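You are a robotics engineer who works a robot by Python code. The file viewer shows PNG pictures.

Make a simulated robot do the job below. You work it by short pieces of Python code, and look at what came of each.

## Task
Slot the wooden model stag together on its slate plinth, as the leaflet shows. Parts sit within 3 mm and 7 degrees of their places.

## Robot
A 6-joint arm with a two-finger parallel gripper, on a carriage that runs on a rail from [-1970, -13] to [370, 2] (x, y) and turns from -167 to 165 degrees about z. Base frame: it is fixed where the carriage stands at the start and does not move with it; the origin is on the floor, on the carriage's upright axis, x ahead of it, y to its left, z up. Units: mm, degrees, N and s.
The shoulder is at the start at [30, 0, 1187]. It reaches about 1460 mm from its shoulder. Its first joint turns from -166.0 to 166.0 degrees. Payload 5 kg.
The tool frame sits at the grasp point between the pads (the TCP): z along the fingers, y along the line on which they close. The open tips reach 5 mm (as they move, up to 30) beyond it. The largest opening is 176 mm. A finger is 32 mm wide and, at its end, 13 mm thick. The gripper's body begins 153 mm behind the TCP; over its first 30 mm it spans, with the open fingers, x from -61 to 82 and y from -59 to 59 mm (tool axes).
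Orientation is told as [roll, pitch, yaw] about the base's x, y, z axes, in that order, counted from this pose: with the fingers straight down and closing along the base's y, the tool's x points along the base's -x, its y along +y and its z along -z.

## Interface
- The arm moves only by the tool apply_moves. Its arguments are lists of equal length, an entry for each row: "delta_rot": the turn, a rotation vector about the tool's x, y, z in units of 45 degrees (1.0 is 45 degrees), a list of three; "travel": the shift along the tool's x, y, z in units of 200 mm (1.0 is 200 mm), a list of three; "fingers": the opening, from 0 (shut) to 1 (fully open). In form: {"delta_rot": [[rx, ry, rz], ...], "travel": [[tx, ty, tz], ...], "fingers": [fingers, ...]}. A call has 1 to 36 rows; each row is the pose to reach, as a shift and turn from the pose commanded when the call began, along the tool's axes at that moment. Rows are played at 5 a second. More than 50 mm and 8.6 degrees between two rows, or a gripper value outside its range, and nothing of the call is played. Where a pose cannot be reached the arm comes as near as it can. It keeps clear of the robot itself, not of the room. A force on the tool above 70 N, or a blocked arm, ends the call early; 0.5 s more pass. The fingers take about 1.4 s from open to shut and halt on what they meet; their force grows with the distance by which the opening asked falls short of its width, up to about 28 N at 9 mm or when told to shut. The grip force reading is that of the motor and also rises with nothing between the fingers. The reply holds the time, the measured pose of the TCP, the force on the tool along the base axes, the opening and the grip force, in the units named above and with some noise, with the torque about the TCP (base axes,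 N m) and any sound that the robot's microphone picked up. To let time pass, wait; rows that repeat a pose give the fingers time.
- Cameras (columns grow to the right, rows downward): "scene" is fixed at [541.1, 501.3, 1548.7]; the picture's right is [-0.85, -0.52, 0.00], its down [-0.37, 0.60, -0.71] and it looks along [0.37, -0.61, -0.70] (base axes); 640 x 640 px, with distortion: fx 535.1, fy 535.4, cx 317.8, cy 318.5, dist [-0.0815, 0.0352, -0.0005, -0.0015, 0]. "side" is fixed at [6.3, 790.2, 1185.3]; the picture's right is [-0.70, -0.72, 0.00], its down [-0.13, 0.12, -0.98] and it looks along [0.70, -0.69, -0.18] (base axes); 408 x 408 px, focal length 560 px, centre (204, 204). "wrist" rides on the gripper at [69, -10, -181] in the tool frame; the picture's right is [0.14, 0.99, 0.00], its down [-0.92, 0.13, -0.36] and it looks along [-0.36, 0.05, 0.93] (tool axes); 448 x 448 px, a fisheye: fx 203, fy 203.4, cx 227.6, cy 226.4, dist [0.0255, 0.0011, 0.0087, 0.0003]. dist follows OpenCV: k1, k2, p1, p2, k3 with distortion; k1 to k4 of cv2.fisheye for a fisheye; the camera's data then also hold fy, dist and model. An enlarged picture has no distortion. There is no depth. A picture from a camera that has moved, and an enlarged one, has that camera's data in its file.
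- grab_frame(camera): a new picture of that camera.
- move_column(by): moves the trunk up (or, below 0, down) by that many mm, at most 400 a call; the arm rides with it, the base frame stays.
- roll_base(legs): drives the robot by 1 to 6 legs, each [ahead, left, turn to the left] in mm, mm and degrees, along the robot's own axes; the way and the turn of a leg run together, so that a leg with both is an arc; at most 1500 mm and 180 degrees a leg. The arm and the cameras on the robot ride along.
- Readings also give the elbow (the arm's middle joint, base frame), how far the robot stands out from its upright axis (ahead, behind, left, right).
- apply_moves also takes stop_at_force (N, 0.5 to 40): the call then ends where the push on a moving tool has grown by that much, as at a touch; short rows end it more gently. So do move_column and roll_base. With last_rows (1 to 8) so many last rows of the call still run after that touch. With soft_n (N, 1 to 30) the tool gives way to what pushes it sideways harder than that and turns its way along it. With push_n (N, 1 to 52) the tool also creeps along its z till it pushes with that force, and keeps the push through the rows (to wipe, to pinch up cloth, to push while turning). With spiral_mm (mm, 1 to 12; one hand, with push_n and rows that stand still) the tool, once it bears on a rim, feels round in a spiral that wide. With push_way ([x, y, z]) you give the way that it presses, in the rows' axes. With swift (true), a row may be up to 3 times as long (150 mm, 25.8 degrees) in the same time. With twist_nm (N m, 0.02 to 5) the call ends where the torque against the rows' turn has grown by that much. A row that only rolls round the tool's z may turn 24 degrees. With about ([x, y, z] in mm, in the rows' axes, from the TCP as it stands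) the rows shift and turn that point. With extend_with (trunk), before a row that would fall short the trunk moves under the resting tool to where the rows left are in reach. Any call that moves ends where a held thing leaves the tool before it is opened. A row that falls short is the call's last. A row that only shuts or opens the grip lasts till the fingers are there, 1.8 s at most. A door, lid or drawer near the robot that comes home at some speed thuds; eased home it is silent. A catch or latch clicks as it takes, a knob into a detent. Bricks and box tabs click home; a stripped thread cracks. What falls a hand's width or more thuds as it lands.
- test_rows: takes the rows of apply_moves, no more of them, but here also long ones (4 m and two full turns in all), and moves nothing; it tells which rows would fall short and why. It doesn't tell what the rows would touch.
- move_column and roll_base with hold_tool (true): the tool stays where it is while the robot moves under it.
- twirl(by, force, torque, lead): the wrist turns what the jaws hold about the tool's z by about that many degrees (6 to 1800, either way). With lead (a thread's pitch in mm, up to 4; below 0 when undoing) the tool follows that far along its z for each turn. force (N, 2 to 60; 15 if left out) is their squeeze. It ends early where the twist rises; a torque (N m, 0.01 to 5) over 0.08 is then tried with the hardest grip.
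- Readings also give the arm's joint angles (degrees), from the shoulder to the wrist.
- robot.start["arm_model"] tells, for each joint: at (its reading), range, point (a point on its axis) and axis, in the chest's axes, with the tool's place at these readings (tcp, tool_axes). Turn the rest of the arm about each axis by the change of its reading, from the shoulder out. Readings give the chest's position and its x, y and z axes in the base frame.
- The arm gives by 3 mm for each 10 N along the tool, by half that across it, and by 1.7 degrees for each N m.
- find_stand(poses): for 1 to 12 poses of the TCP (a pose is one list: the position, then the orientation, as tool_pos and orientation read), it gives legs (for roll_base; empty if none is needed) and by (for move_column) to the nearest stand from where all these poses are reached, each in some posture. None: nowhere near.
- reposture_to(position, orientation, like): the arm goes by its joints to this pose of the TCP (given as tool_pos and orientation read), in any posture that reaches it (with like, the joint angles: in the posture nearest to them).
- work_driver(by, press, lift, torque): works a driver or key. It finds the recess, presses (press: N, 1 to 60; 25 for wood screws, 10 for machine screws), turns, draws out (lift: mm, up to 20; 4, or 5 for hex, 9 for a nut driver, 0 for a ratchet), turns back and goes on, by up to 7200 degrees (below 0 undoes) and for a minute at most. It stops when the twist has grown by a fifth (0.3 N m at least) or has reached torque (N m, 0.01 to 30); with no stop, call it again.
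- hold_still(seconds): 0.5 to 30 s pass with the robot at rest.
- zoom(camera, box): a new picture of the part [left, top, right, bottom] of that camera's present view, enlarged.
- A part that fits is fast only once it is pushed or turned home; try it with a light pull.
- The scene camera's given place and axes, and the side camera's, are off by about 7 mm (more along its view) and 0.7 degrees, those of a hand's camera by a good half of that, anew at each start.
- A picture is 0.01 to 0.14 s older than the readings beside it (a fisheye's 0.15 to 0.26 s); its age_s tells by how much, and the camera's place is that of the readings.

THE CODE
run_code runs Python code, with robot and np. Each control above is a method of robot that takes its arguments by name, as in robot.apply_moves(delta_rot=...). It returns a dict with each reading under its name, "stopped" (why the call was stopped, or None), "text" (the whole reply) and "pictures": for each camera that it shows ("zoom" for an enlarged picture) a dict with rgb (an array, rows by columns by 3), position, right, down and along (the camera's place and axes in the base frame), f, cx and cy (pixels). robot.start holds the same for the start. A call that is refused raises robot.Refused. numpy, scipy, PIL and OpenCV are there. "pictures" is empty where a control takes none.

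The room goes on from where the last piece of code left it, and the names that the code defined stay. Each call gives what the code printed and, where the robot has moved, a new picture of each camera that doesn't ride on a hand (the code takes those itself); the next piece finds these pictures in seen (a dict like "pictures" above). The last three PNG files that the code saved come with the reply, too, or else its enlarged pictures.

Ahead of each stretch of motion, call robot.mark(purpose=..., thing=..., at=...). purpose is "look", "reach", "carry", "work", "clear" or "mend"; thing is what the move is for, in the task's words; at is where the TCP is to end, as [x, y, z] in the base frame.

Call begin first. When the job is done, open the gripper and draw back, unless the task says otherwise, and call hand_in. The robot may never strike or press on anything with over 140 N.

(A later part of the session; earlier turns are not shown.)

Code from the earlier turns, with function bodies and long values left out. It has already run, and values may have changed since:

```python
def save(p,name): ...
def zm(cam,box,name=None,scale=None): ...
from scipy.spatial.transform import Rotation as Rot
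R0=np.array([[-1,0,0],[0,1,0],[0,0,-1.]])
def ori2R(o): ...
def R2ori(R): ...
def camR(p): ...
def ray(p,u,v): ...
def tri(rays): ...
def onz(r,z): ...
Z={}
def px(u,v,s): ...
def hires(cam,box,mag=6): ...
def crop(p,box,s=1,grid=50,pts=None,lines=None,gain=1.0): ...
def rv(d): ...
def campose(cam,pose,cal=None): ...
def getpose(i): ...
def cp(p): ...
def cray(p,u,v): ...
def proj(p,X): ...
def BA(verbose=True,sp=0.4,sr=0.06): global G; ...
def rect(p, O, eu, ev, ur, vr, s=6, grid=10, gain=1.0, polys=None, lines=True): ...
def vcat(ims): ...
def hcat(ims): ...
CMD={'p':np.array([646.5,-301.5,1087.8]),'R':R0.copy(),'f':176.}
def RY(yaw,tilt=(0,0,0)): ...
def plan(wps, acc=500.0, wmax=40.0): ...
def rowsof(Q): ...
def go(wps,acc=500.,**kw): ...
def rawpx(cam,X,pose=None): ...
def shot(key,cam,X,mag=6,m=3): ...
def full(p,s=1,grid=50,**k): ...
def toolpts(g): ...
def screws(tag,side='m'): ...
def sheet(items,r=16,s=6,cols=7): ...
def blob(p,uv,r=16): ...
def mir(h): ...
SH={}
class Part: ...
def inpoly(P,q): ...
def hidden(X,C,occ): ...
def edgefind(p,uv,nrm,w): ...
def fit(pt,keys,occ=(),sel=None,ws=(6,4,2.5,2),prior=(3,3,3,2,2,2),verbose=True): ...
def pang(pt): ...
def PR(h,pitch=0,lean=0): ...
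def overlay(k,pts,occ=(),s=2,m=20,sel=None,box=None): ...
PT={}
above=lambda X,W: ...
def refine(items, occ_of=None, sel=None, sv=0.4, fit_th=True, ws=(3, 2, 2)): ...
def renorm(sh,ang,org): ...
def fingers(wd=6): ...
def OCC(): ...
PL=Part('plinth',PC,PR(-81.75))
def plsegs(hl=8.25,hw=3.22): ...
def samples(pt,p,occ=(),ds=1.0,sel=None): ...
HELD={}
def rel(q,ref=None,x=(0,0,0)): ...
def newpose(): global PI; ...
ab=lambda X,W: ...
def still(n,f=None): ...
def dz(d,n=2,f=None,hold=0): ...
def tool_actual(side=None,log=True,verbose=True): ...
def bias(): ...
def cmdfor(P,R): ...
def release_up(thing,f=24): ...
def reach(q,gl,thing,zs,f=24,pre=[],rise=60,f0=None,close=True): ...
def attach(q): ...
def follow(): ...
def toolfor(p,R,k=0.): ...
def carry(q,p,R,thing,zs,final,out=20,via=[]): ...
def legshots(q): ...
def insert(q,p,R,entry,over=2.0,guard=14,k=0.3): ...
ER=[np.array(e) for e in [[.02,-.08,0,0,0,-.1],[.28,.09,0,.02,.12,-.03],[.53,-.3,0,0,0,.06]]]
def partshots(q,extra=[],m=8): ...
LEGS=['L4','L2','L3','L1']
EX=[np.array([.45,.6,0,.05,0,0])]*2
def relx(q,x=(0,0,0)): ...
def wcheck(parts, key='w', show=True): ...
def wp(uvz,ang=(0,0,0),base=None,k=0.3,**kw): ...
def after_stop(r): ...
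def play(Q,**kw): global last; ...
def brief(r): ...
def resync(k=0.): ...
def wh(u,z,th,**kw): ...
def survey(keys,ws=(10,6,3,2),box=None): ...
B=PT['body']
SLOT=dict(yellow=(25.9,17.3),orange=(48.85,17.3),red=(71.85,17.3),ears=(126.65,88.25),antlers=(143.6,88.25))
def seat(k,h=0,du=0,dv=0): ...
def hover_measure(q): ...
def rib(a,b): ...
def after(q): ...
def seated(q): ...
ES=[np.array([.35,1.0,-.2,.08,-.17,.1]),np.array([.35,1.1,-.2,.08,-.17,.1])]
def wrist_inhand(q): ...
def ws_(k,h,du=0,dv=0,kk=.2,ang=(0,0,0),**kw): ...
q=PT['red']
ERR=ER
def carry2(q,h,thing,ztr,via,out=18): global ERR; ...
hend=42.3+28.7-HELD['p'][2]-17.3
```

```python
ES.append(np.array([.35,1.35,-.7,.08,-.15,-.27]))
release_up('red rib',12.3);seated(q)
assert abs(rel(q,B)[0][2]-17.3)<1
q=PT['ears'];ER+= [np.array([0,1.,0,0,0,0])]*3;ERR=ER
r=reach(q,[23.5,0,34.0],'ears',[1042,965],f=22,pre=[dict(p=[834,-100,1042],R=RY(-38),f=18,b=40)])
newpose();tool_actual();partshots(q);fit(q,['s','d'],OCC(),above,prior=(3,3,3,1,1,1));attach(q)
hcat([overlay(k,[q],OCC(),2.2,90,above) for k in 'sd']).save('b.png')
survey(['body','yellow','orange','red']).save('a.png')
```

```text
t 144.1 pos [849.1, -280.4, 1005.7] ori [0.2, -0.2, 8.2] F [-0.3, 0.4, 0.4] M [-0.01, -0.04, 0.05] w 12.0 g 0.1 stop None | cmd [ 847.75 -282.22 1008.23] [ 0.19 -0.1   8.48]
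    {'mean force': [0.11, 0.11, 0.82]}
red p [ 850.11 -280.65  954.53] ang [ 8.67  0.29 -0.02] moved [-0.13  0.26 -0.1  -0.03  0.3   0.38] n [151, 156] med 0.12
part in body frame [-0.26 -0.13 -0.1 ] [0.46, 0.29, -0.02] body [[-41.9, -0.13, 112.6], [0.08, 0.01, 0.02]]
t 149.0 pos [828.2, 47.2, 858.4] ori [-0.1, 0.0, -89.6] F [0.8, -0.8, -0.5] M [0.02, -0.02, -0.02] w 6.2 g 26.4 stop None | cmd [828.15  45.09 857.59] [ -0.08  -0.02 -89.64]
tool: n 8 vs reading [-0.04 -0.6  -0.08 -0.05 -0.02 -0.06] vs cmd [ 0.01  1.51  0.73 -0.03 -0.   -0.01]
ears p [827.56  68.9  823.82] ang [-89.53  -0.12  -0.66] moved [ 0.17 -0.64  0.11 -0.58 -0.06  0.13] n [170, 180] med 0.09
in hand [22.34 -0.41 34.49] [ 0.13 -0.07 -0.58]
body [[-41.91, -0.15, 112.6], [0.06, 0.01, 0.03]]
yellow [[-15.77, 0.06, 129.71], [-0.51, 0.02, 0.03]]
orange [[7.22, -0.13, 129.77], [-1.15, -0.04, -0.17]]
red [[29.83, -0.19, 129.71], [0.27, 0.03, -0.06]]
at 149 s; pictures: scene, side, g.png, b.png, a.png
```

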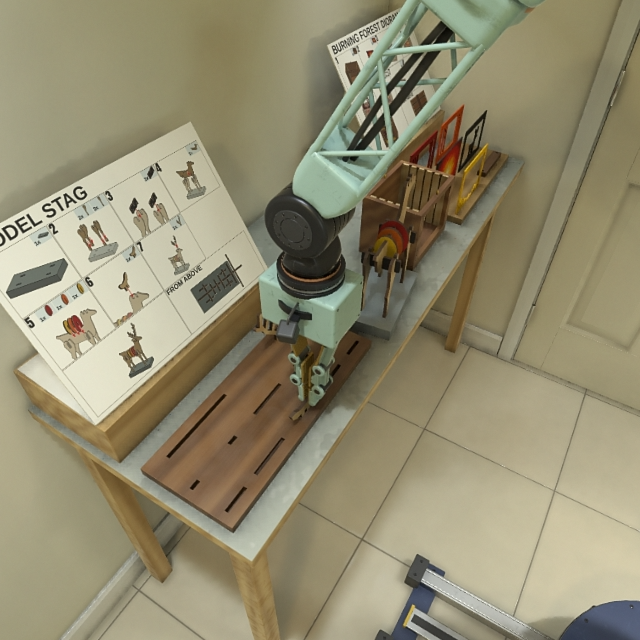

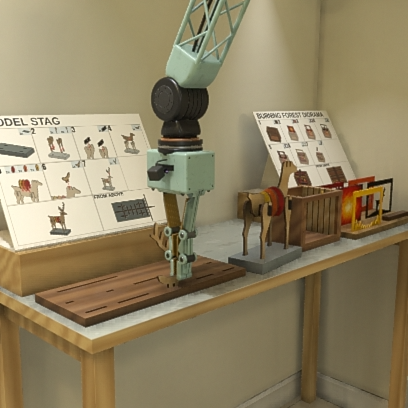

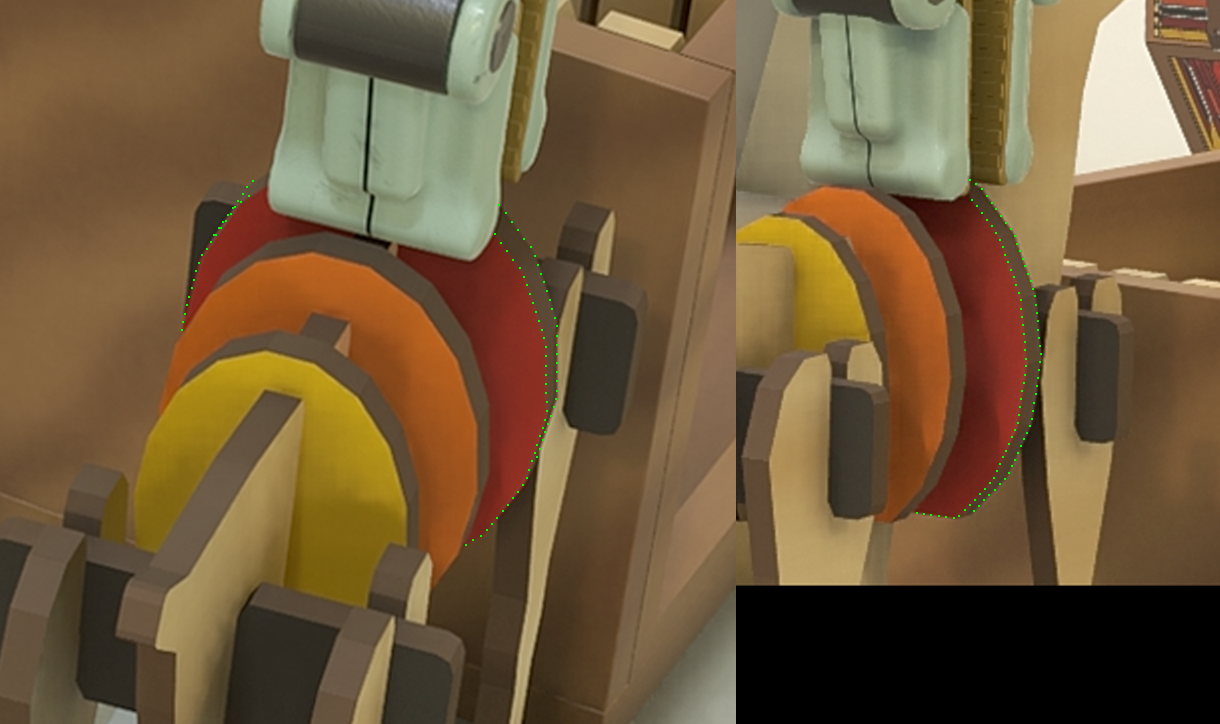

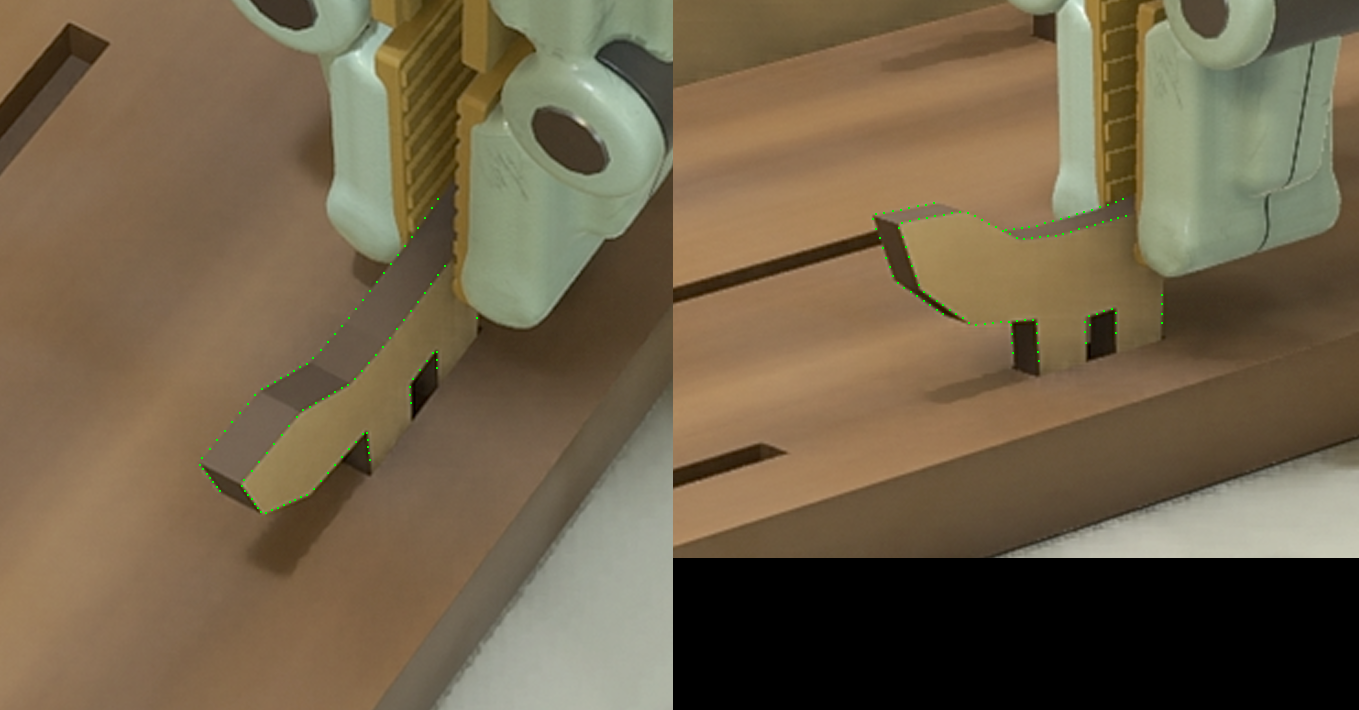

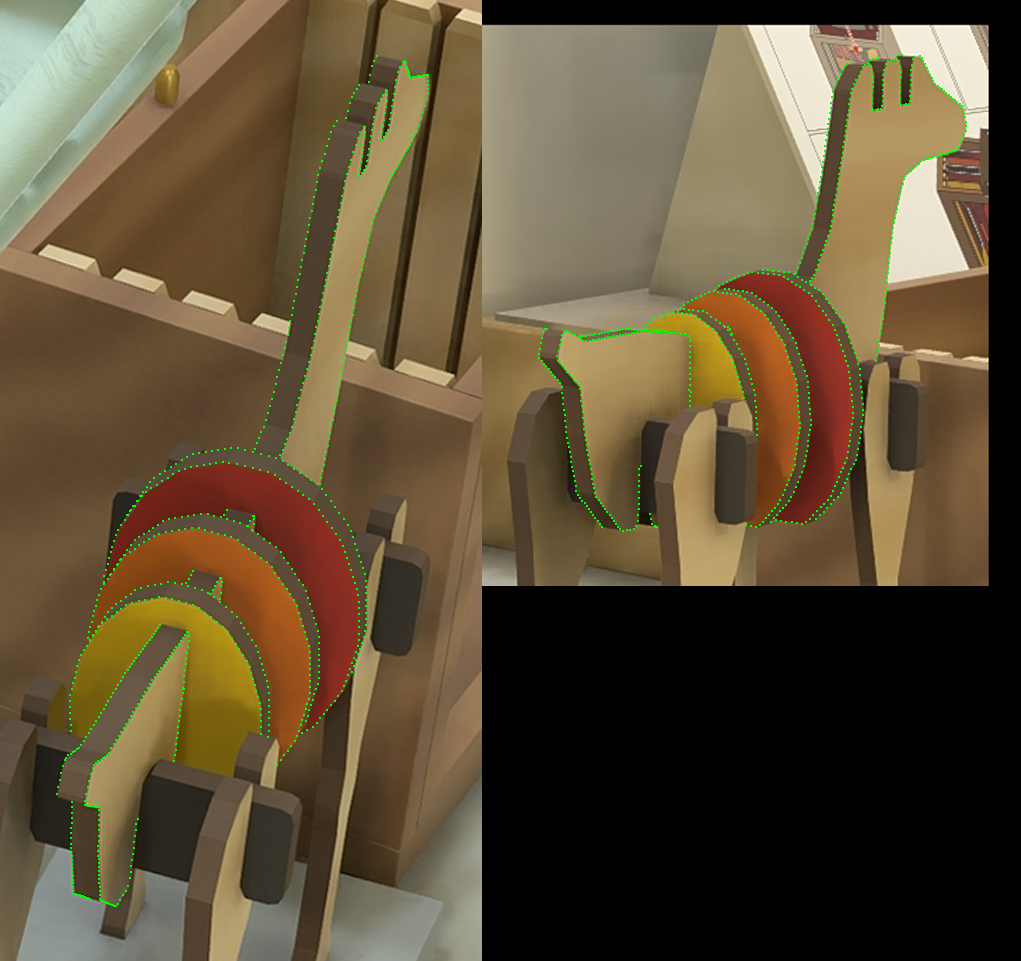

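```python
SLOT['ears']=(126.72,88.15);SLOT['antlers']=(143.69,88.15)
r=carry2(q,37,'ears',1117,[dict(p=[828.5,40,950],R=RY(-80),v=160,b=45),dict(p=[845,-110,1100],R=RY(-25),v=220,b=60)])
hover_measure(q);wrist_inhand(q);print(ERR[-1].round(2))
hcat([rect(Z[k],q.W([0,3,0]),q.R[:,0],q.R[:,2],[-42,30],[-35,25],9,5,gain=1.3,lines=False) for k in 'sd']).save('b.png')
```

```text
t 153.3 pos [879.8, -332.7, 1099.1] ori [0.1, 0.3, 8.1] F [0.4, -0.2, 0.4] M [-0.03, -0.03, -0.03] w 6.2 g 26.9 stop None | cmd [ 879.9  -333.48 1097.11] [0.39 0.14 8.09]
tool: n 8 vs reading [-0.33  0.07 -0.58 -0.01  0.02  0.  ] vs cmd [-0.43  0.85  1.41 -0.33  0.13  0.01]
ears p [ 856.52 -335.27 1064.22] ang [ 8.33  0.33 -0.62] moved [-0.56  0.56  0.06 -0.25  0.07  0.1 ] n [224, 254] med 0.18
body p [ 839.92 -209.78  937.33] ang [-81.72   0.02   0.03] moved [ 0.01  0.02 -0.01  0.    0.01  0.  ] n [686, 679] med 0.1
in hand [22.9   0.56 34.43] [ 0.23  0.01 -0.71]
part in body frame [-0.19 -1.56 38.77] [0.12, 0.33, -0.62] body [[-41.91, -0.13, 112.59], [0.07, 0.02, 0.03]]
  wrist sees ears shifted (u,v,z) [ 0.76 -6.66  0.05]
  wrist sees body shifted (u,v,z) [ 0.79  0.21 -0.  ]
in hand [22.9  -0.21 34.43] [ 0.23  0.01 -0.71]
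[-0.54  1.61  1.41 -0.33  0.13  0.01]
at 153 s; pictures: scene, side, h.png, b.png
```

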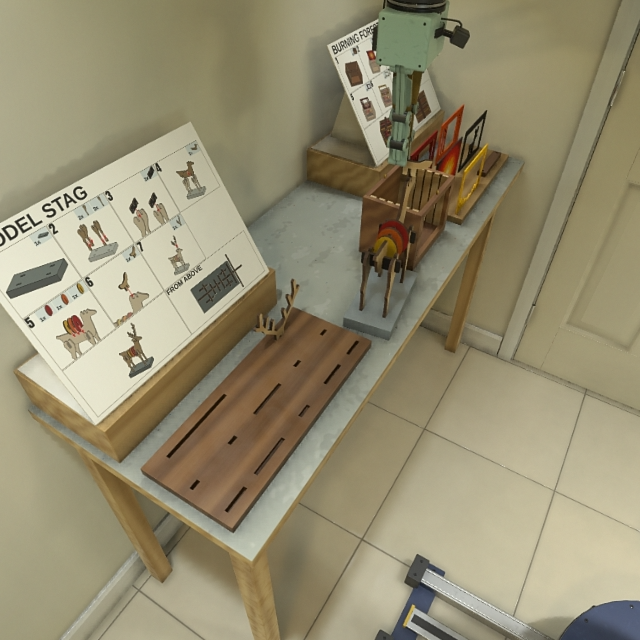

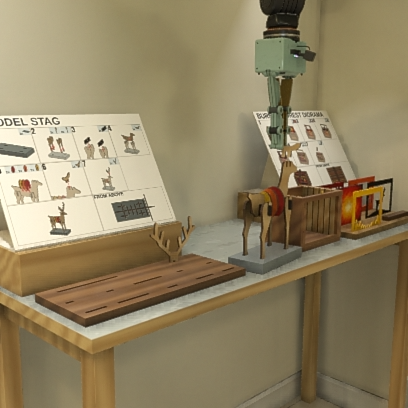

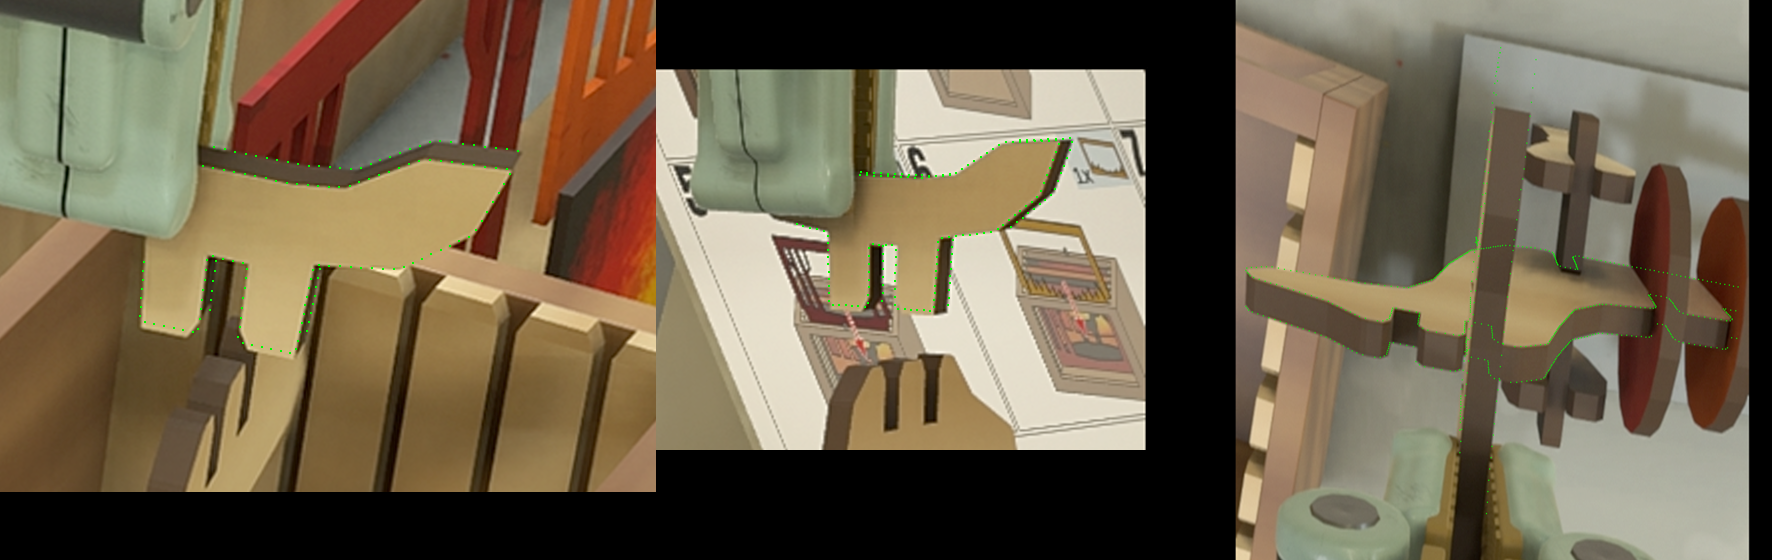

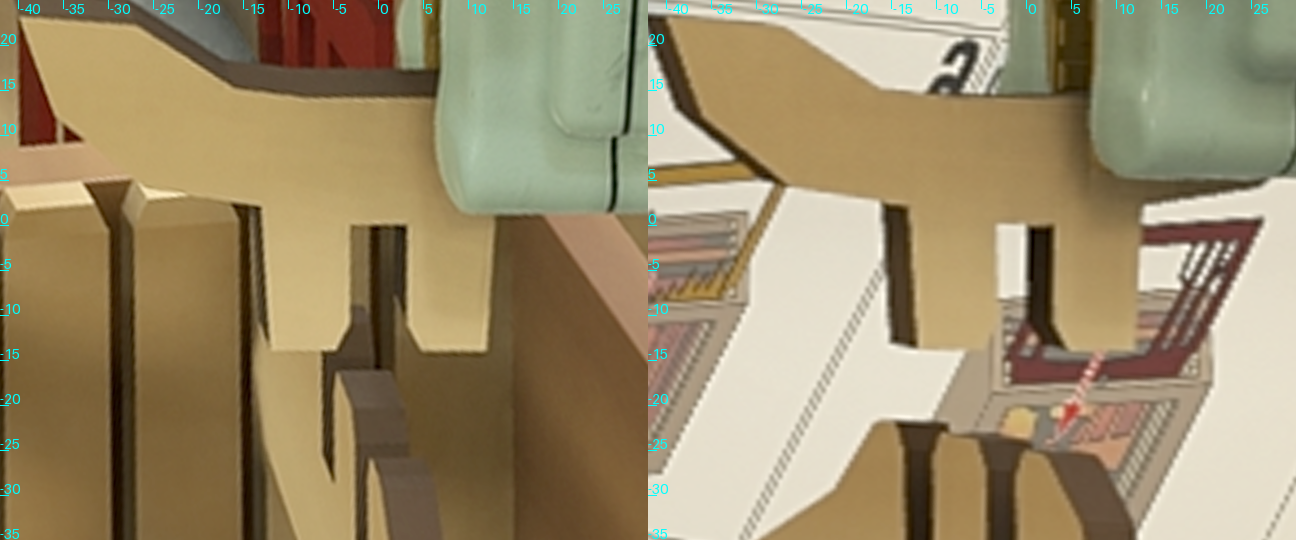

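```python
SH['ears']=np.array(mir([(8.1,14.2),(16,15.2),(27,22.2),(40.1,23.2),(36,12.1),(26,4.1),(13,2.1),(12,-13.9),(4.8,-13.9),(3.2,-10.9),(3.2,0)]),float)
fit(q,['s','d'],OCC());attach(q)
r=go([ws_('ears',31,v=16,b=1),ws_('ears',24,v=11),ws_('ears',17,v=14),ws_('ears',9,v=10),ws_('ears',0.8,v=14)],acc=80,stop_at_force=4)
after(q)
```

```text
ears p [ 856.52 -335.25 1064.22] ang [ 8.36  0.42 -0.62] moved [-0.    0.02  0.   -0.    0.1   0.03] n [225, 256] med 0.15
in hand [22.9  -0.19 34.43] [ 0.25  0.1  -0.71]
t 156.9 pos [880.7, -332.9, 1060.1] ori [0.7, 0.1, 8.1] F [-0.1, -0.3, 0.5] M [0.03, 0.04, 0.01] w 6.2 g 26.8 stop None | cmd [ 880.58 -333.53 1060.59] [ 0.73 -0.09  7.98]
tool: n 8 vs reading [-0.04 -0.36  0.17  0.05 -0.06 -0.02] vs cmd [ 0.07  0.27 -0.31 -0.    0.12  0.1 ]
ears p [ 857.95 -335.47 1025.8 ] ang [8.25 0.09 0.01] moved [ 0.14  0.75 -0.06 -0.02 -0.05 -0.08] n [196, 213] med 0.15
part in body frame [0.06 0.01 0.3 ] [0.04, 0.09, 0.01] body [[-41.7, 0.04, 112.59], [-0.09, -0.01, 0.05]]
at 157 s; pictures: scene, side, h.png
```

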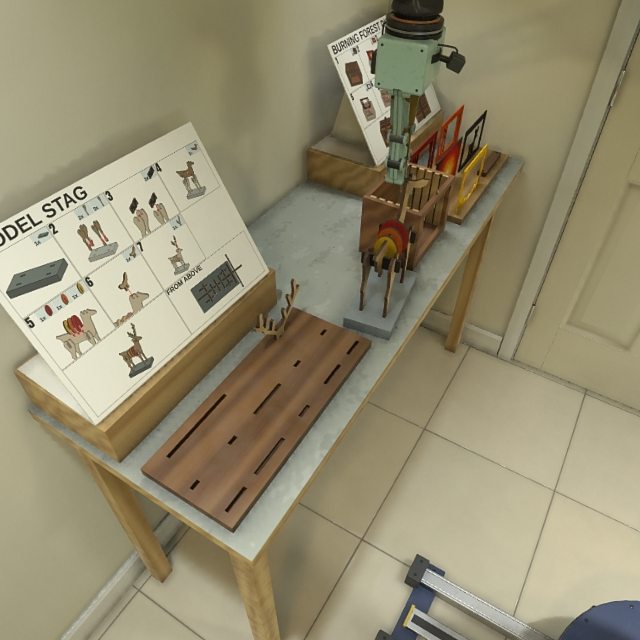

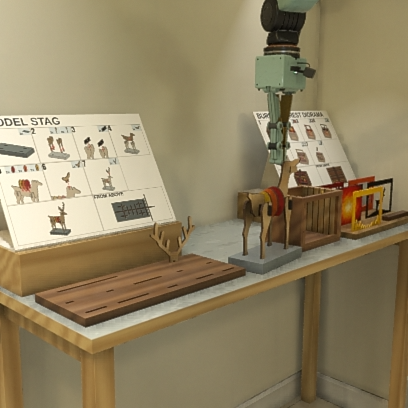

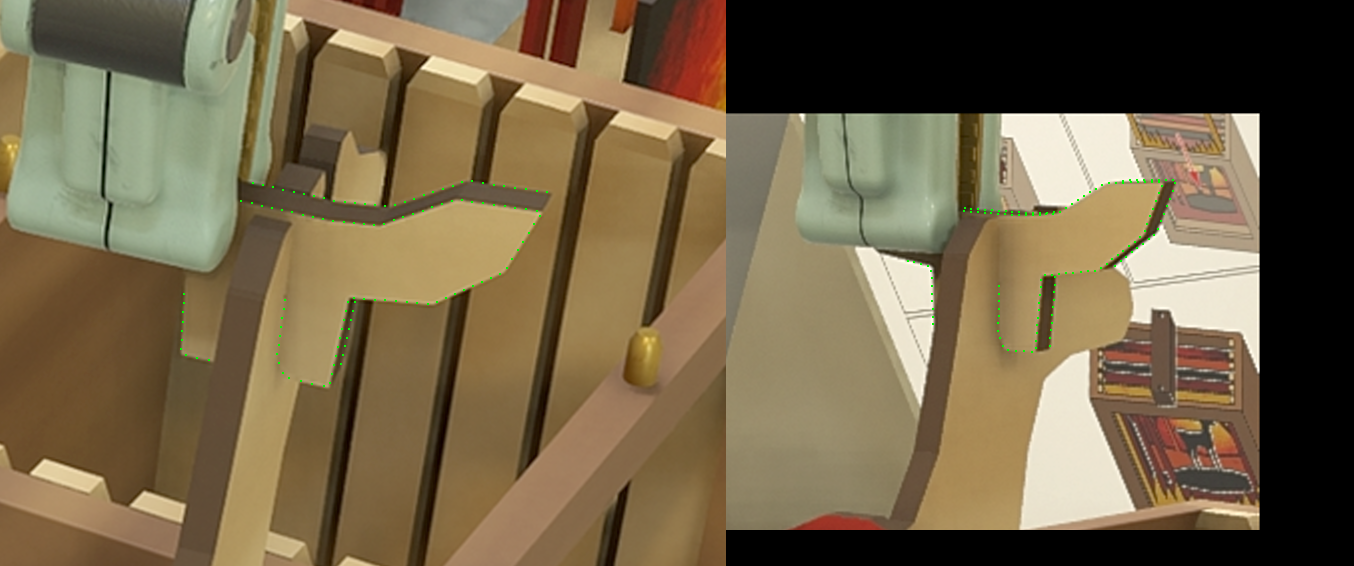

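```python
ES.append(np.array([.1,1.0,-.35,0,.12,.1]))
release_up('ears',18)
q=PT['antlers'];ERR=ER
r=reach(q,[0,0,43.0],'antlers',[1108,985],f=24,pre=[dict(p=[925,-190,1100],R=RY(-45),f=22,b=50)])
newpose();tool_actual();partshots(q);fit(q,['s','d'],OCC(),above);attach(q)
hcat([overlay(k,[q],OCC(),1.8,60,above) for k in 'sd']).save('b.png')
BIG=PL.W([[u,v,z] for u in(-90,75) for v in(-38,38) for z in (20,160)]+[[140,0,215],[85,-45,230],[85,45,230]])
survey(['body','ears']).save('a.png')
```

```text
t 157.7 pos [880.8, -332.4, 1060.2] ori [0.7, 0.0, 8.1] F [-0.4, -0.7, -0.1] M [-0.02, 0.02, 0.01] w 18.0 g 0.0 stop None | cmd [ 880.58 -333.53 1060.59] [ 0.73 -0.09  7.98]
    {'mean force': [0.03, -0.04, -0.12]}
t 163.2 pos [960.4, -50.3, 864.7] ori [-0.1, 0.0, -89.7] F [0.4, 0.0, 0.6] M [-0.04, -0.01, -0.01] w 6.0 g 27.3 stop None | cmd [960.63 -50.83 862.61] [ -0.     0.04 -89.64]
tool: n 8 vs reading [-0.13 -0.26 -1.25  0.02 -0.03  0.  ] vs cmd [-0.36  0.27  0.84 -0.01  0.07 -0.06]
antlers p [960.16 -50.01 819.83] ang [-89.6   -0.01   0.34] moved [-0.23 -0.69  0.04  0.34 -0.    0.06] n [415, 613] med 0.1
in hand [ 0.54 -0.06 43.62] [ 0.1  -0.03  0.41]
body [[-41.76, 0.07, 112.47], [-0.06, 0.02, 0.02]]
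ears [[84.74, -0.02, 200.39], [-0.09, -0.02, -0.08]]
at 163 s; pictures: scene, side, b.png, a.png
```

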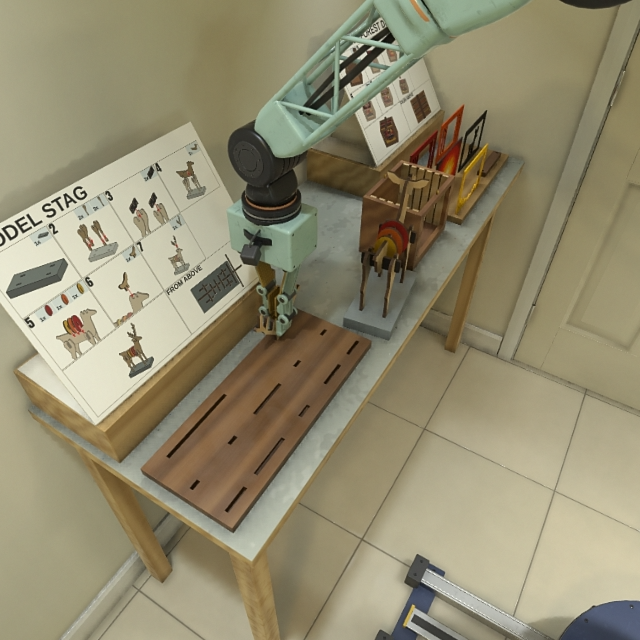

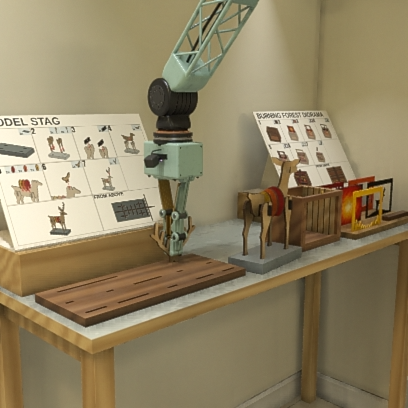

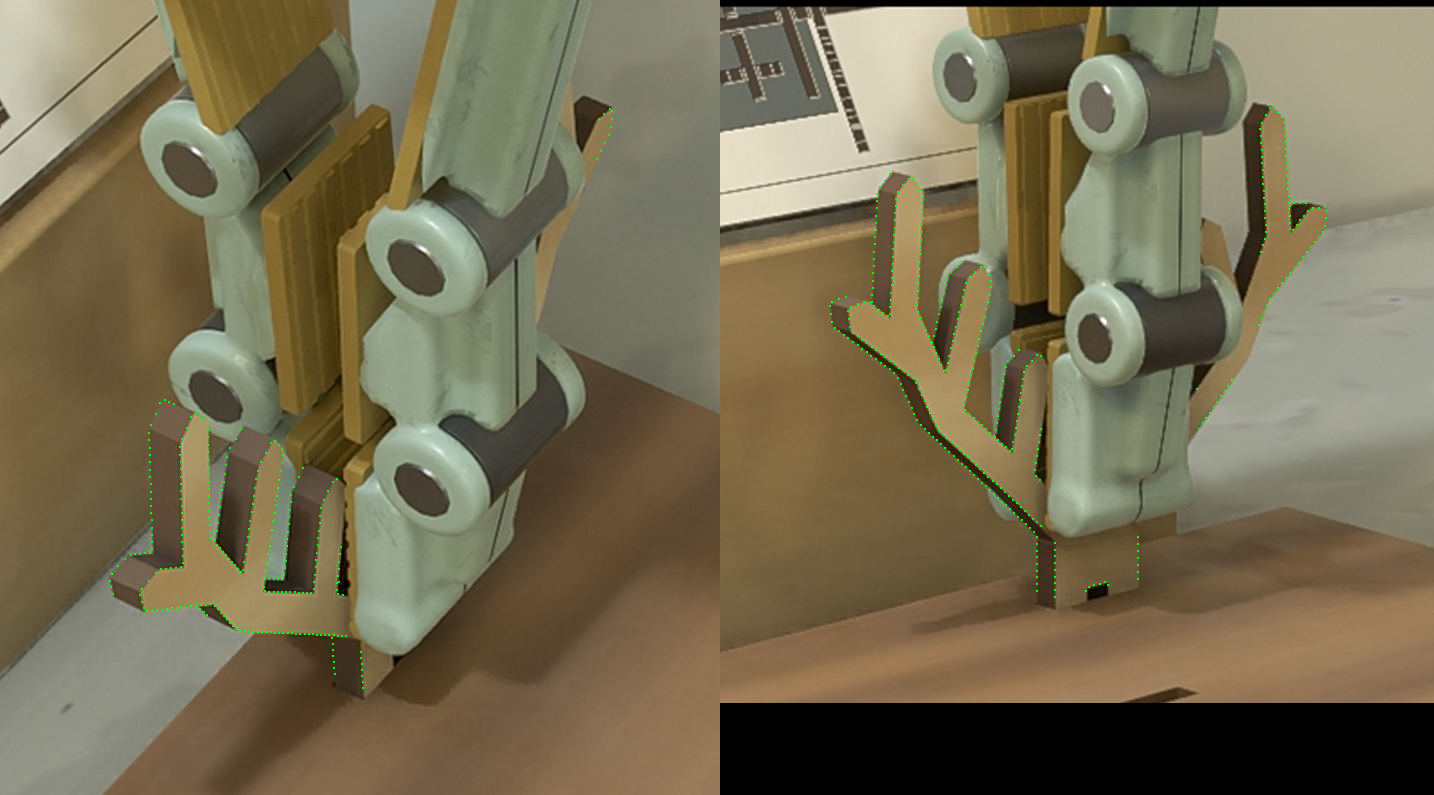

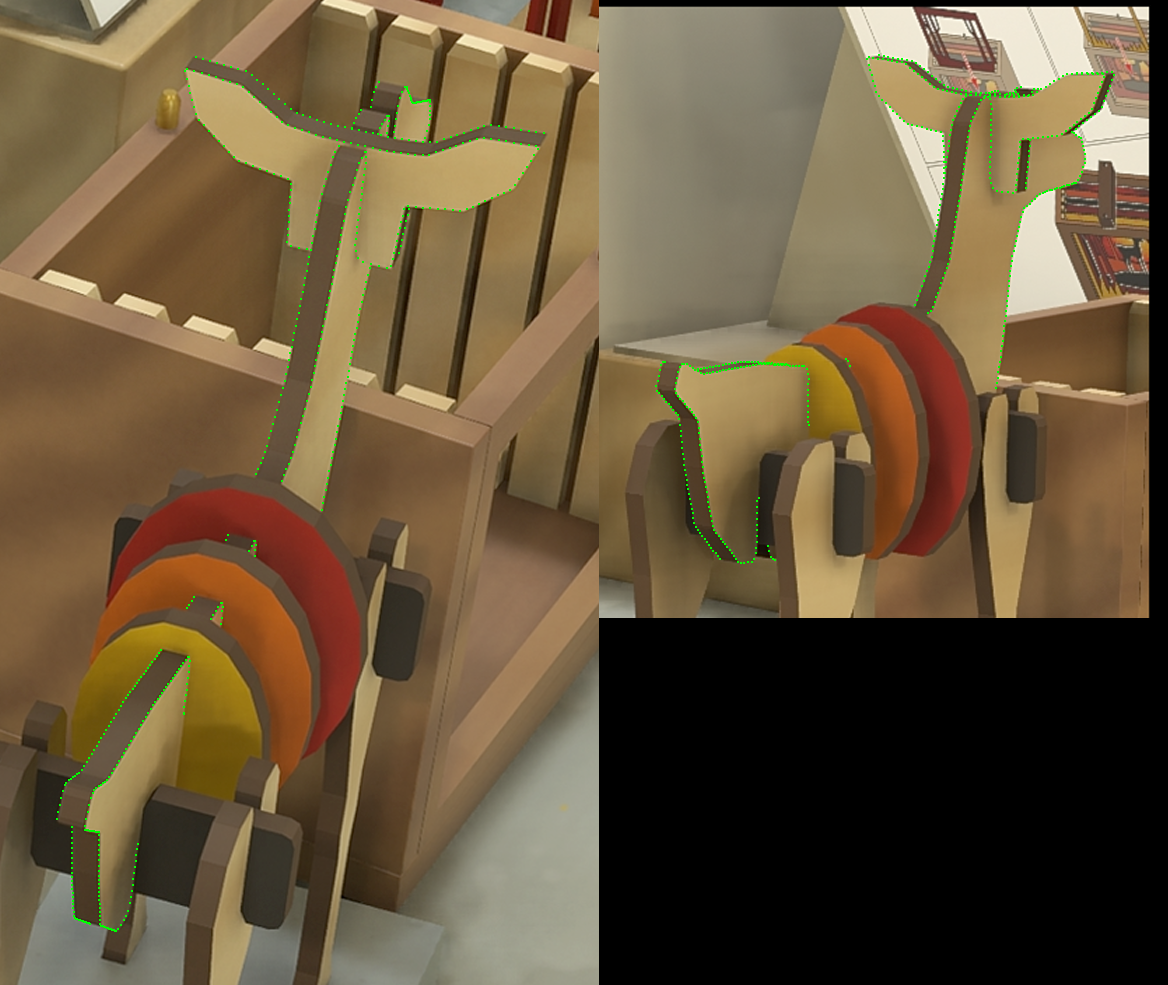

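```python
r=carry2(q,36,'antlers',1131,[dict(p=[952,-58,975],R=RY(-80),v=160,b=50),dict(p=[895,-200,1128],R=RY(-22),v=220,b=60)])
hover_measure(q);wrist_inhand(q);print(ERR[-1].round(2))
hcat([rect(Z[k],q.W([0,3,0]),q.R[:,0],q.R[:,2],[-35,35],[-35,25],9,5,gain=1.3,lines=False) for k in 'sd']).save('b.png')
```

```text
t 167.5 pos [861.1, -351.2, 1102.6] ori [-0.5, 0.3, 8.0] F [0.4, 0.0, 0.5] M [-0.01, -0.02, -0.01] w 6.0 g 27.3 stop None | cmd [ 860.68 -352.99 1105.15] [-0.38  0.07  7.99]
tool: n 7 vs reading [-0.62 -1.38  0.87  0.05 -0.04  0.  ] vs cmd [-0.2   0.42 -1.68 -0.1   0.17  0.01]
antlers p [ 859.66 -352.35 1059.81] ang [ 7.97  0.12 -0.01] moved [-0.05  0.68 -0.03  0.11 -0.1  -0.13] n [815, 781] med 0.18
body p [ 840.02 -209.78  937.25] ang [-81.86   0.    -0.  ] moved [-0.14 -0.1   0.04 -0.02 -0.01 -0.01] n [630, 602] med 0.11
in hand [ 0.59  0.68 43.65] [-0.03 -0.13  0.44]
part in body frame [ 0.22 -0.76 34.42] [-0.24, 0.12, -0.01] body [[-41.89, -0.03, 112.51], [-0.07, 0.0, -0.0]]
  wrist sees antlers shifted (u,v,z) [ 0.53 -0.03  0.  ]
  wrist sees body shifted (u,v,z) [ 1.12  0.45 -0.  ]
in hand [ 0.59  0.15 43.65] [-0.03 -0.13  0.44]
[-0.27  0.94 -1.69 -0.1   0.17  0.01]
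at 167 s; pictures: scene, side, b.png
```

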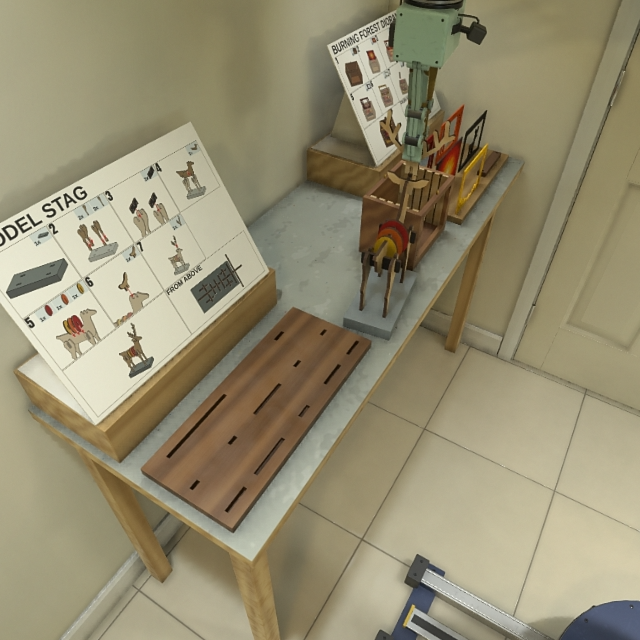

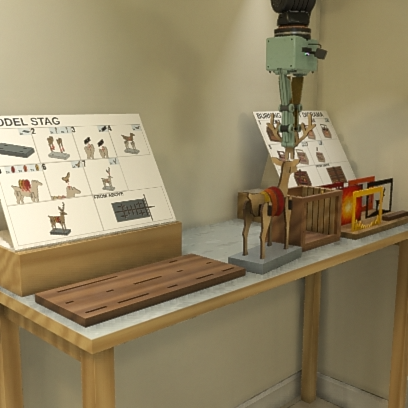

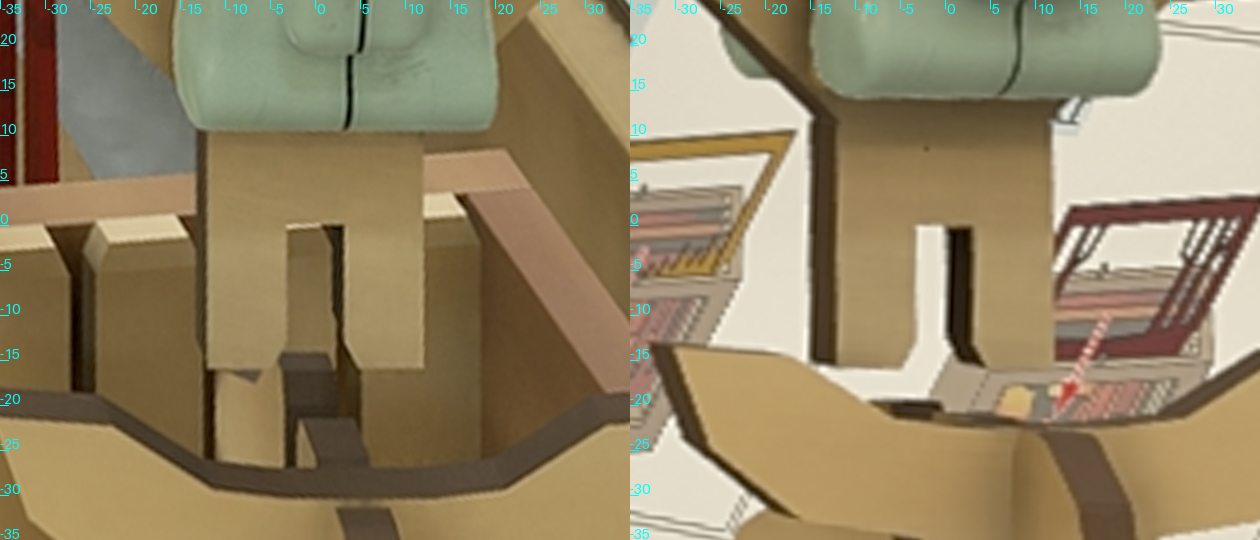

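```python
A=SH['antlers'];A[A[:,1]<-9,1]=-15.8
r=go([ws_('antlers',32,v=8,b=1),ws_('antlers',26,v=10),ws_('antlers',18,v=14),ws_('antlers',10,v=10),ws_('antlers',2.0,v=13)],acc=80,stop_at_force=4)
after(q)
```

```text
t 171.1 pos [861.1, -353.4, 1070.0] ori [-0.4, 0.4, 8.0] F [0.4, -0.1, -0.7] M [0.02, 0.05, 0.02] w 6.0 g 27.1 stop None | cmd [ 860.86 -352.83 1071.55] [-0.48  0.15  8.12]
tool: n 8 vs reading [-0.4   1.28  1.42 -0.01 -0.18 -0.02] vs cmd [-0.16  0.72 -0.13  0.03  0.08 -0.14]
antlers p [ 859.75 -351.86 1027.87] ang [ 7.92  0.1  -0.  ] moved [-0.15  0.56  0.1  -0.    0.01 -0.03] n [742, 706] med 0.18
part in body frame [-0.29 -0.19  2.5 ] [-0.29, 0.1, -0.0] body [[-41.87, 0.03, 112.52], [-0.2, 0.01, 0.08]]
at 171 s; pictures: scene, side
```

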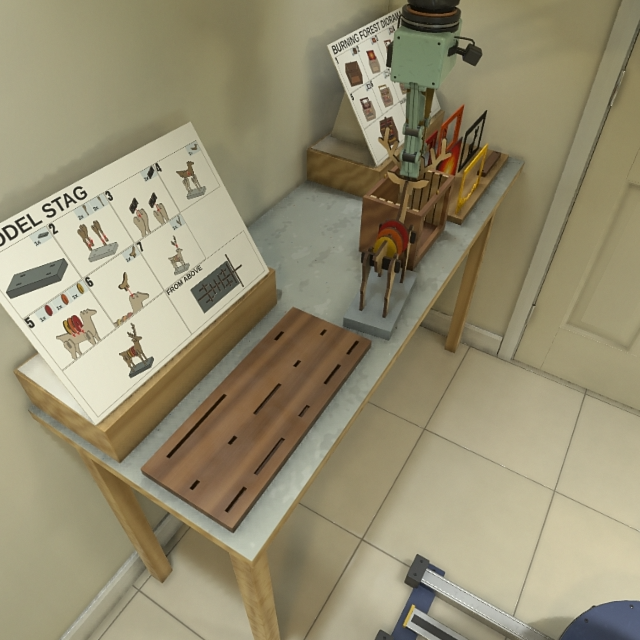

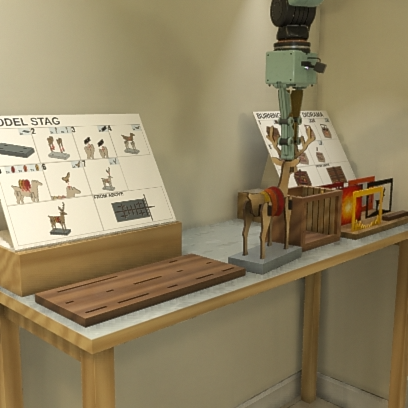

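```python
release_up('antlers',18);seated(q)
assert abs(rel(q,B)[0][2]-88.15)<1
robot.mark(purpose='clear',thing='model stag',at=[700,-340,1200])
p=CMD['p']
r=go([dict(p=p+[0,0,25],f=24,v=70,b=5),dict(p=[p[0],p[1],1200],f=70,v=160,b=35),dict(p=[700,-340,1200],f=176,v=200)],acc=350)
newpose()
BIG=PL.W([[u,v,z] for u in(-100,100) for v in(-50,50) for z in (-25,160)]+[[140,0,215],[100,-72,305],[100,72,305]])
im=survey(['body','ears','antlers','red','orange','yellow','bar1','bar2']+LEGS,ws=(6,3,2));im.save('final_fit.png')
pl=Part('plinth',PL.p,PL.R);fit(pl,['s','d'],OCC(),prior=(3,3,3,.001,.001,2),ws=(3,2,2))
hcat([full(Z['s'],1,0),full(Z['d'],1.3,0)]).save('final.png')
```

```text
t 171.8 pos [861.0, -353.4, 1070.3] ori [-0.4, 0.3, 8.0] F [-0.7, -0.3, -0.4] M [-0.02, 0.0, -0.01] w 17.8 g 0.1 stop None | cmd [ 860.86 -352.83 1071.55] [-0.48  0.15  8.12]
    {'mean force': [-0.14, -0.34, 0.33]}
antlers p [ 860.27 -351.91 1025.32] ang [ 7.96 -0.04  0.03] moved [ 0.14  0.09 -0.05 -0.   -0.01 -0.07] n [731, 698] med 0.16
part in body frame [-0.09  0.14 -0.05] [-0.25, -0.04, 0.03] body [[-41.98, 0.09, 112.56], [-0.18, 0.03, 0.04]]
t 174.7 pos [699.6, -339.6, 1199.7] ori [-0.9, -0.1, 8.1] F [0.2, 0.2, 0.4] M [-0.02, 0.03, 0.01] w 176.1 g 0.0 stop None | cmd [ 700. -340. 1200.] [-0.48  0.15  8.12]
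body [[-41.87, 0.14, 112.54], [-0.18, 0.03, 0.03]]
ears [[84.73, -0.11, 200.4], [-0.23, -0.01, -0.08]]
antlers [[101.76, -0.22, 200.51], [-0.26, -0.03, 0.12]]
red [[29.87, -0.22, 129.65], [0.0, 0.03, -0.1]]
orange [[7.24, -0.07, 129.72], [-1.38, -0.03, -0.17]]
yellow [[-15.72, 0.24, 129.63], [-0.71, 0.09, 0.1]]
bar1 [[-42.04, 0.24, 111.76], [-0.17, 0.05, -0.03]]
bar2 [[56.09, -0.09, 111.76], [-0.22, 0.12, -0.16]]
L4 [[56.03, 23.95, 112.0], [-0.01, -0.01, 0.01]]
L2 [[56.0, -24.26, 111.92], [-0.31, 0.01, 0.12]]
L3 [[-41.91, 24.25, 111.92], [-0.18, -0.05, -0.05]]
L1 [[-41.96, -23.93, 111.94], [-0.33, 0.01, 0.01]]
plinth p [ 846.25 -251.33  824.65] ang [-81.72  -0.     0.  ] moved [ 0.12  0.2  -0.09  0.   -0.    0.07] n [242, 256] med 0.22
at 175 s; pictures: scene, side, final_fit.png, final.png
```

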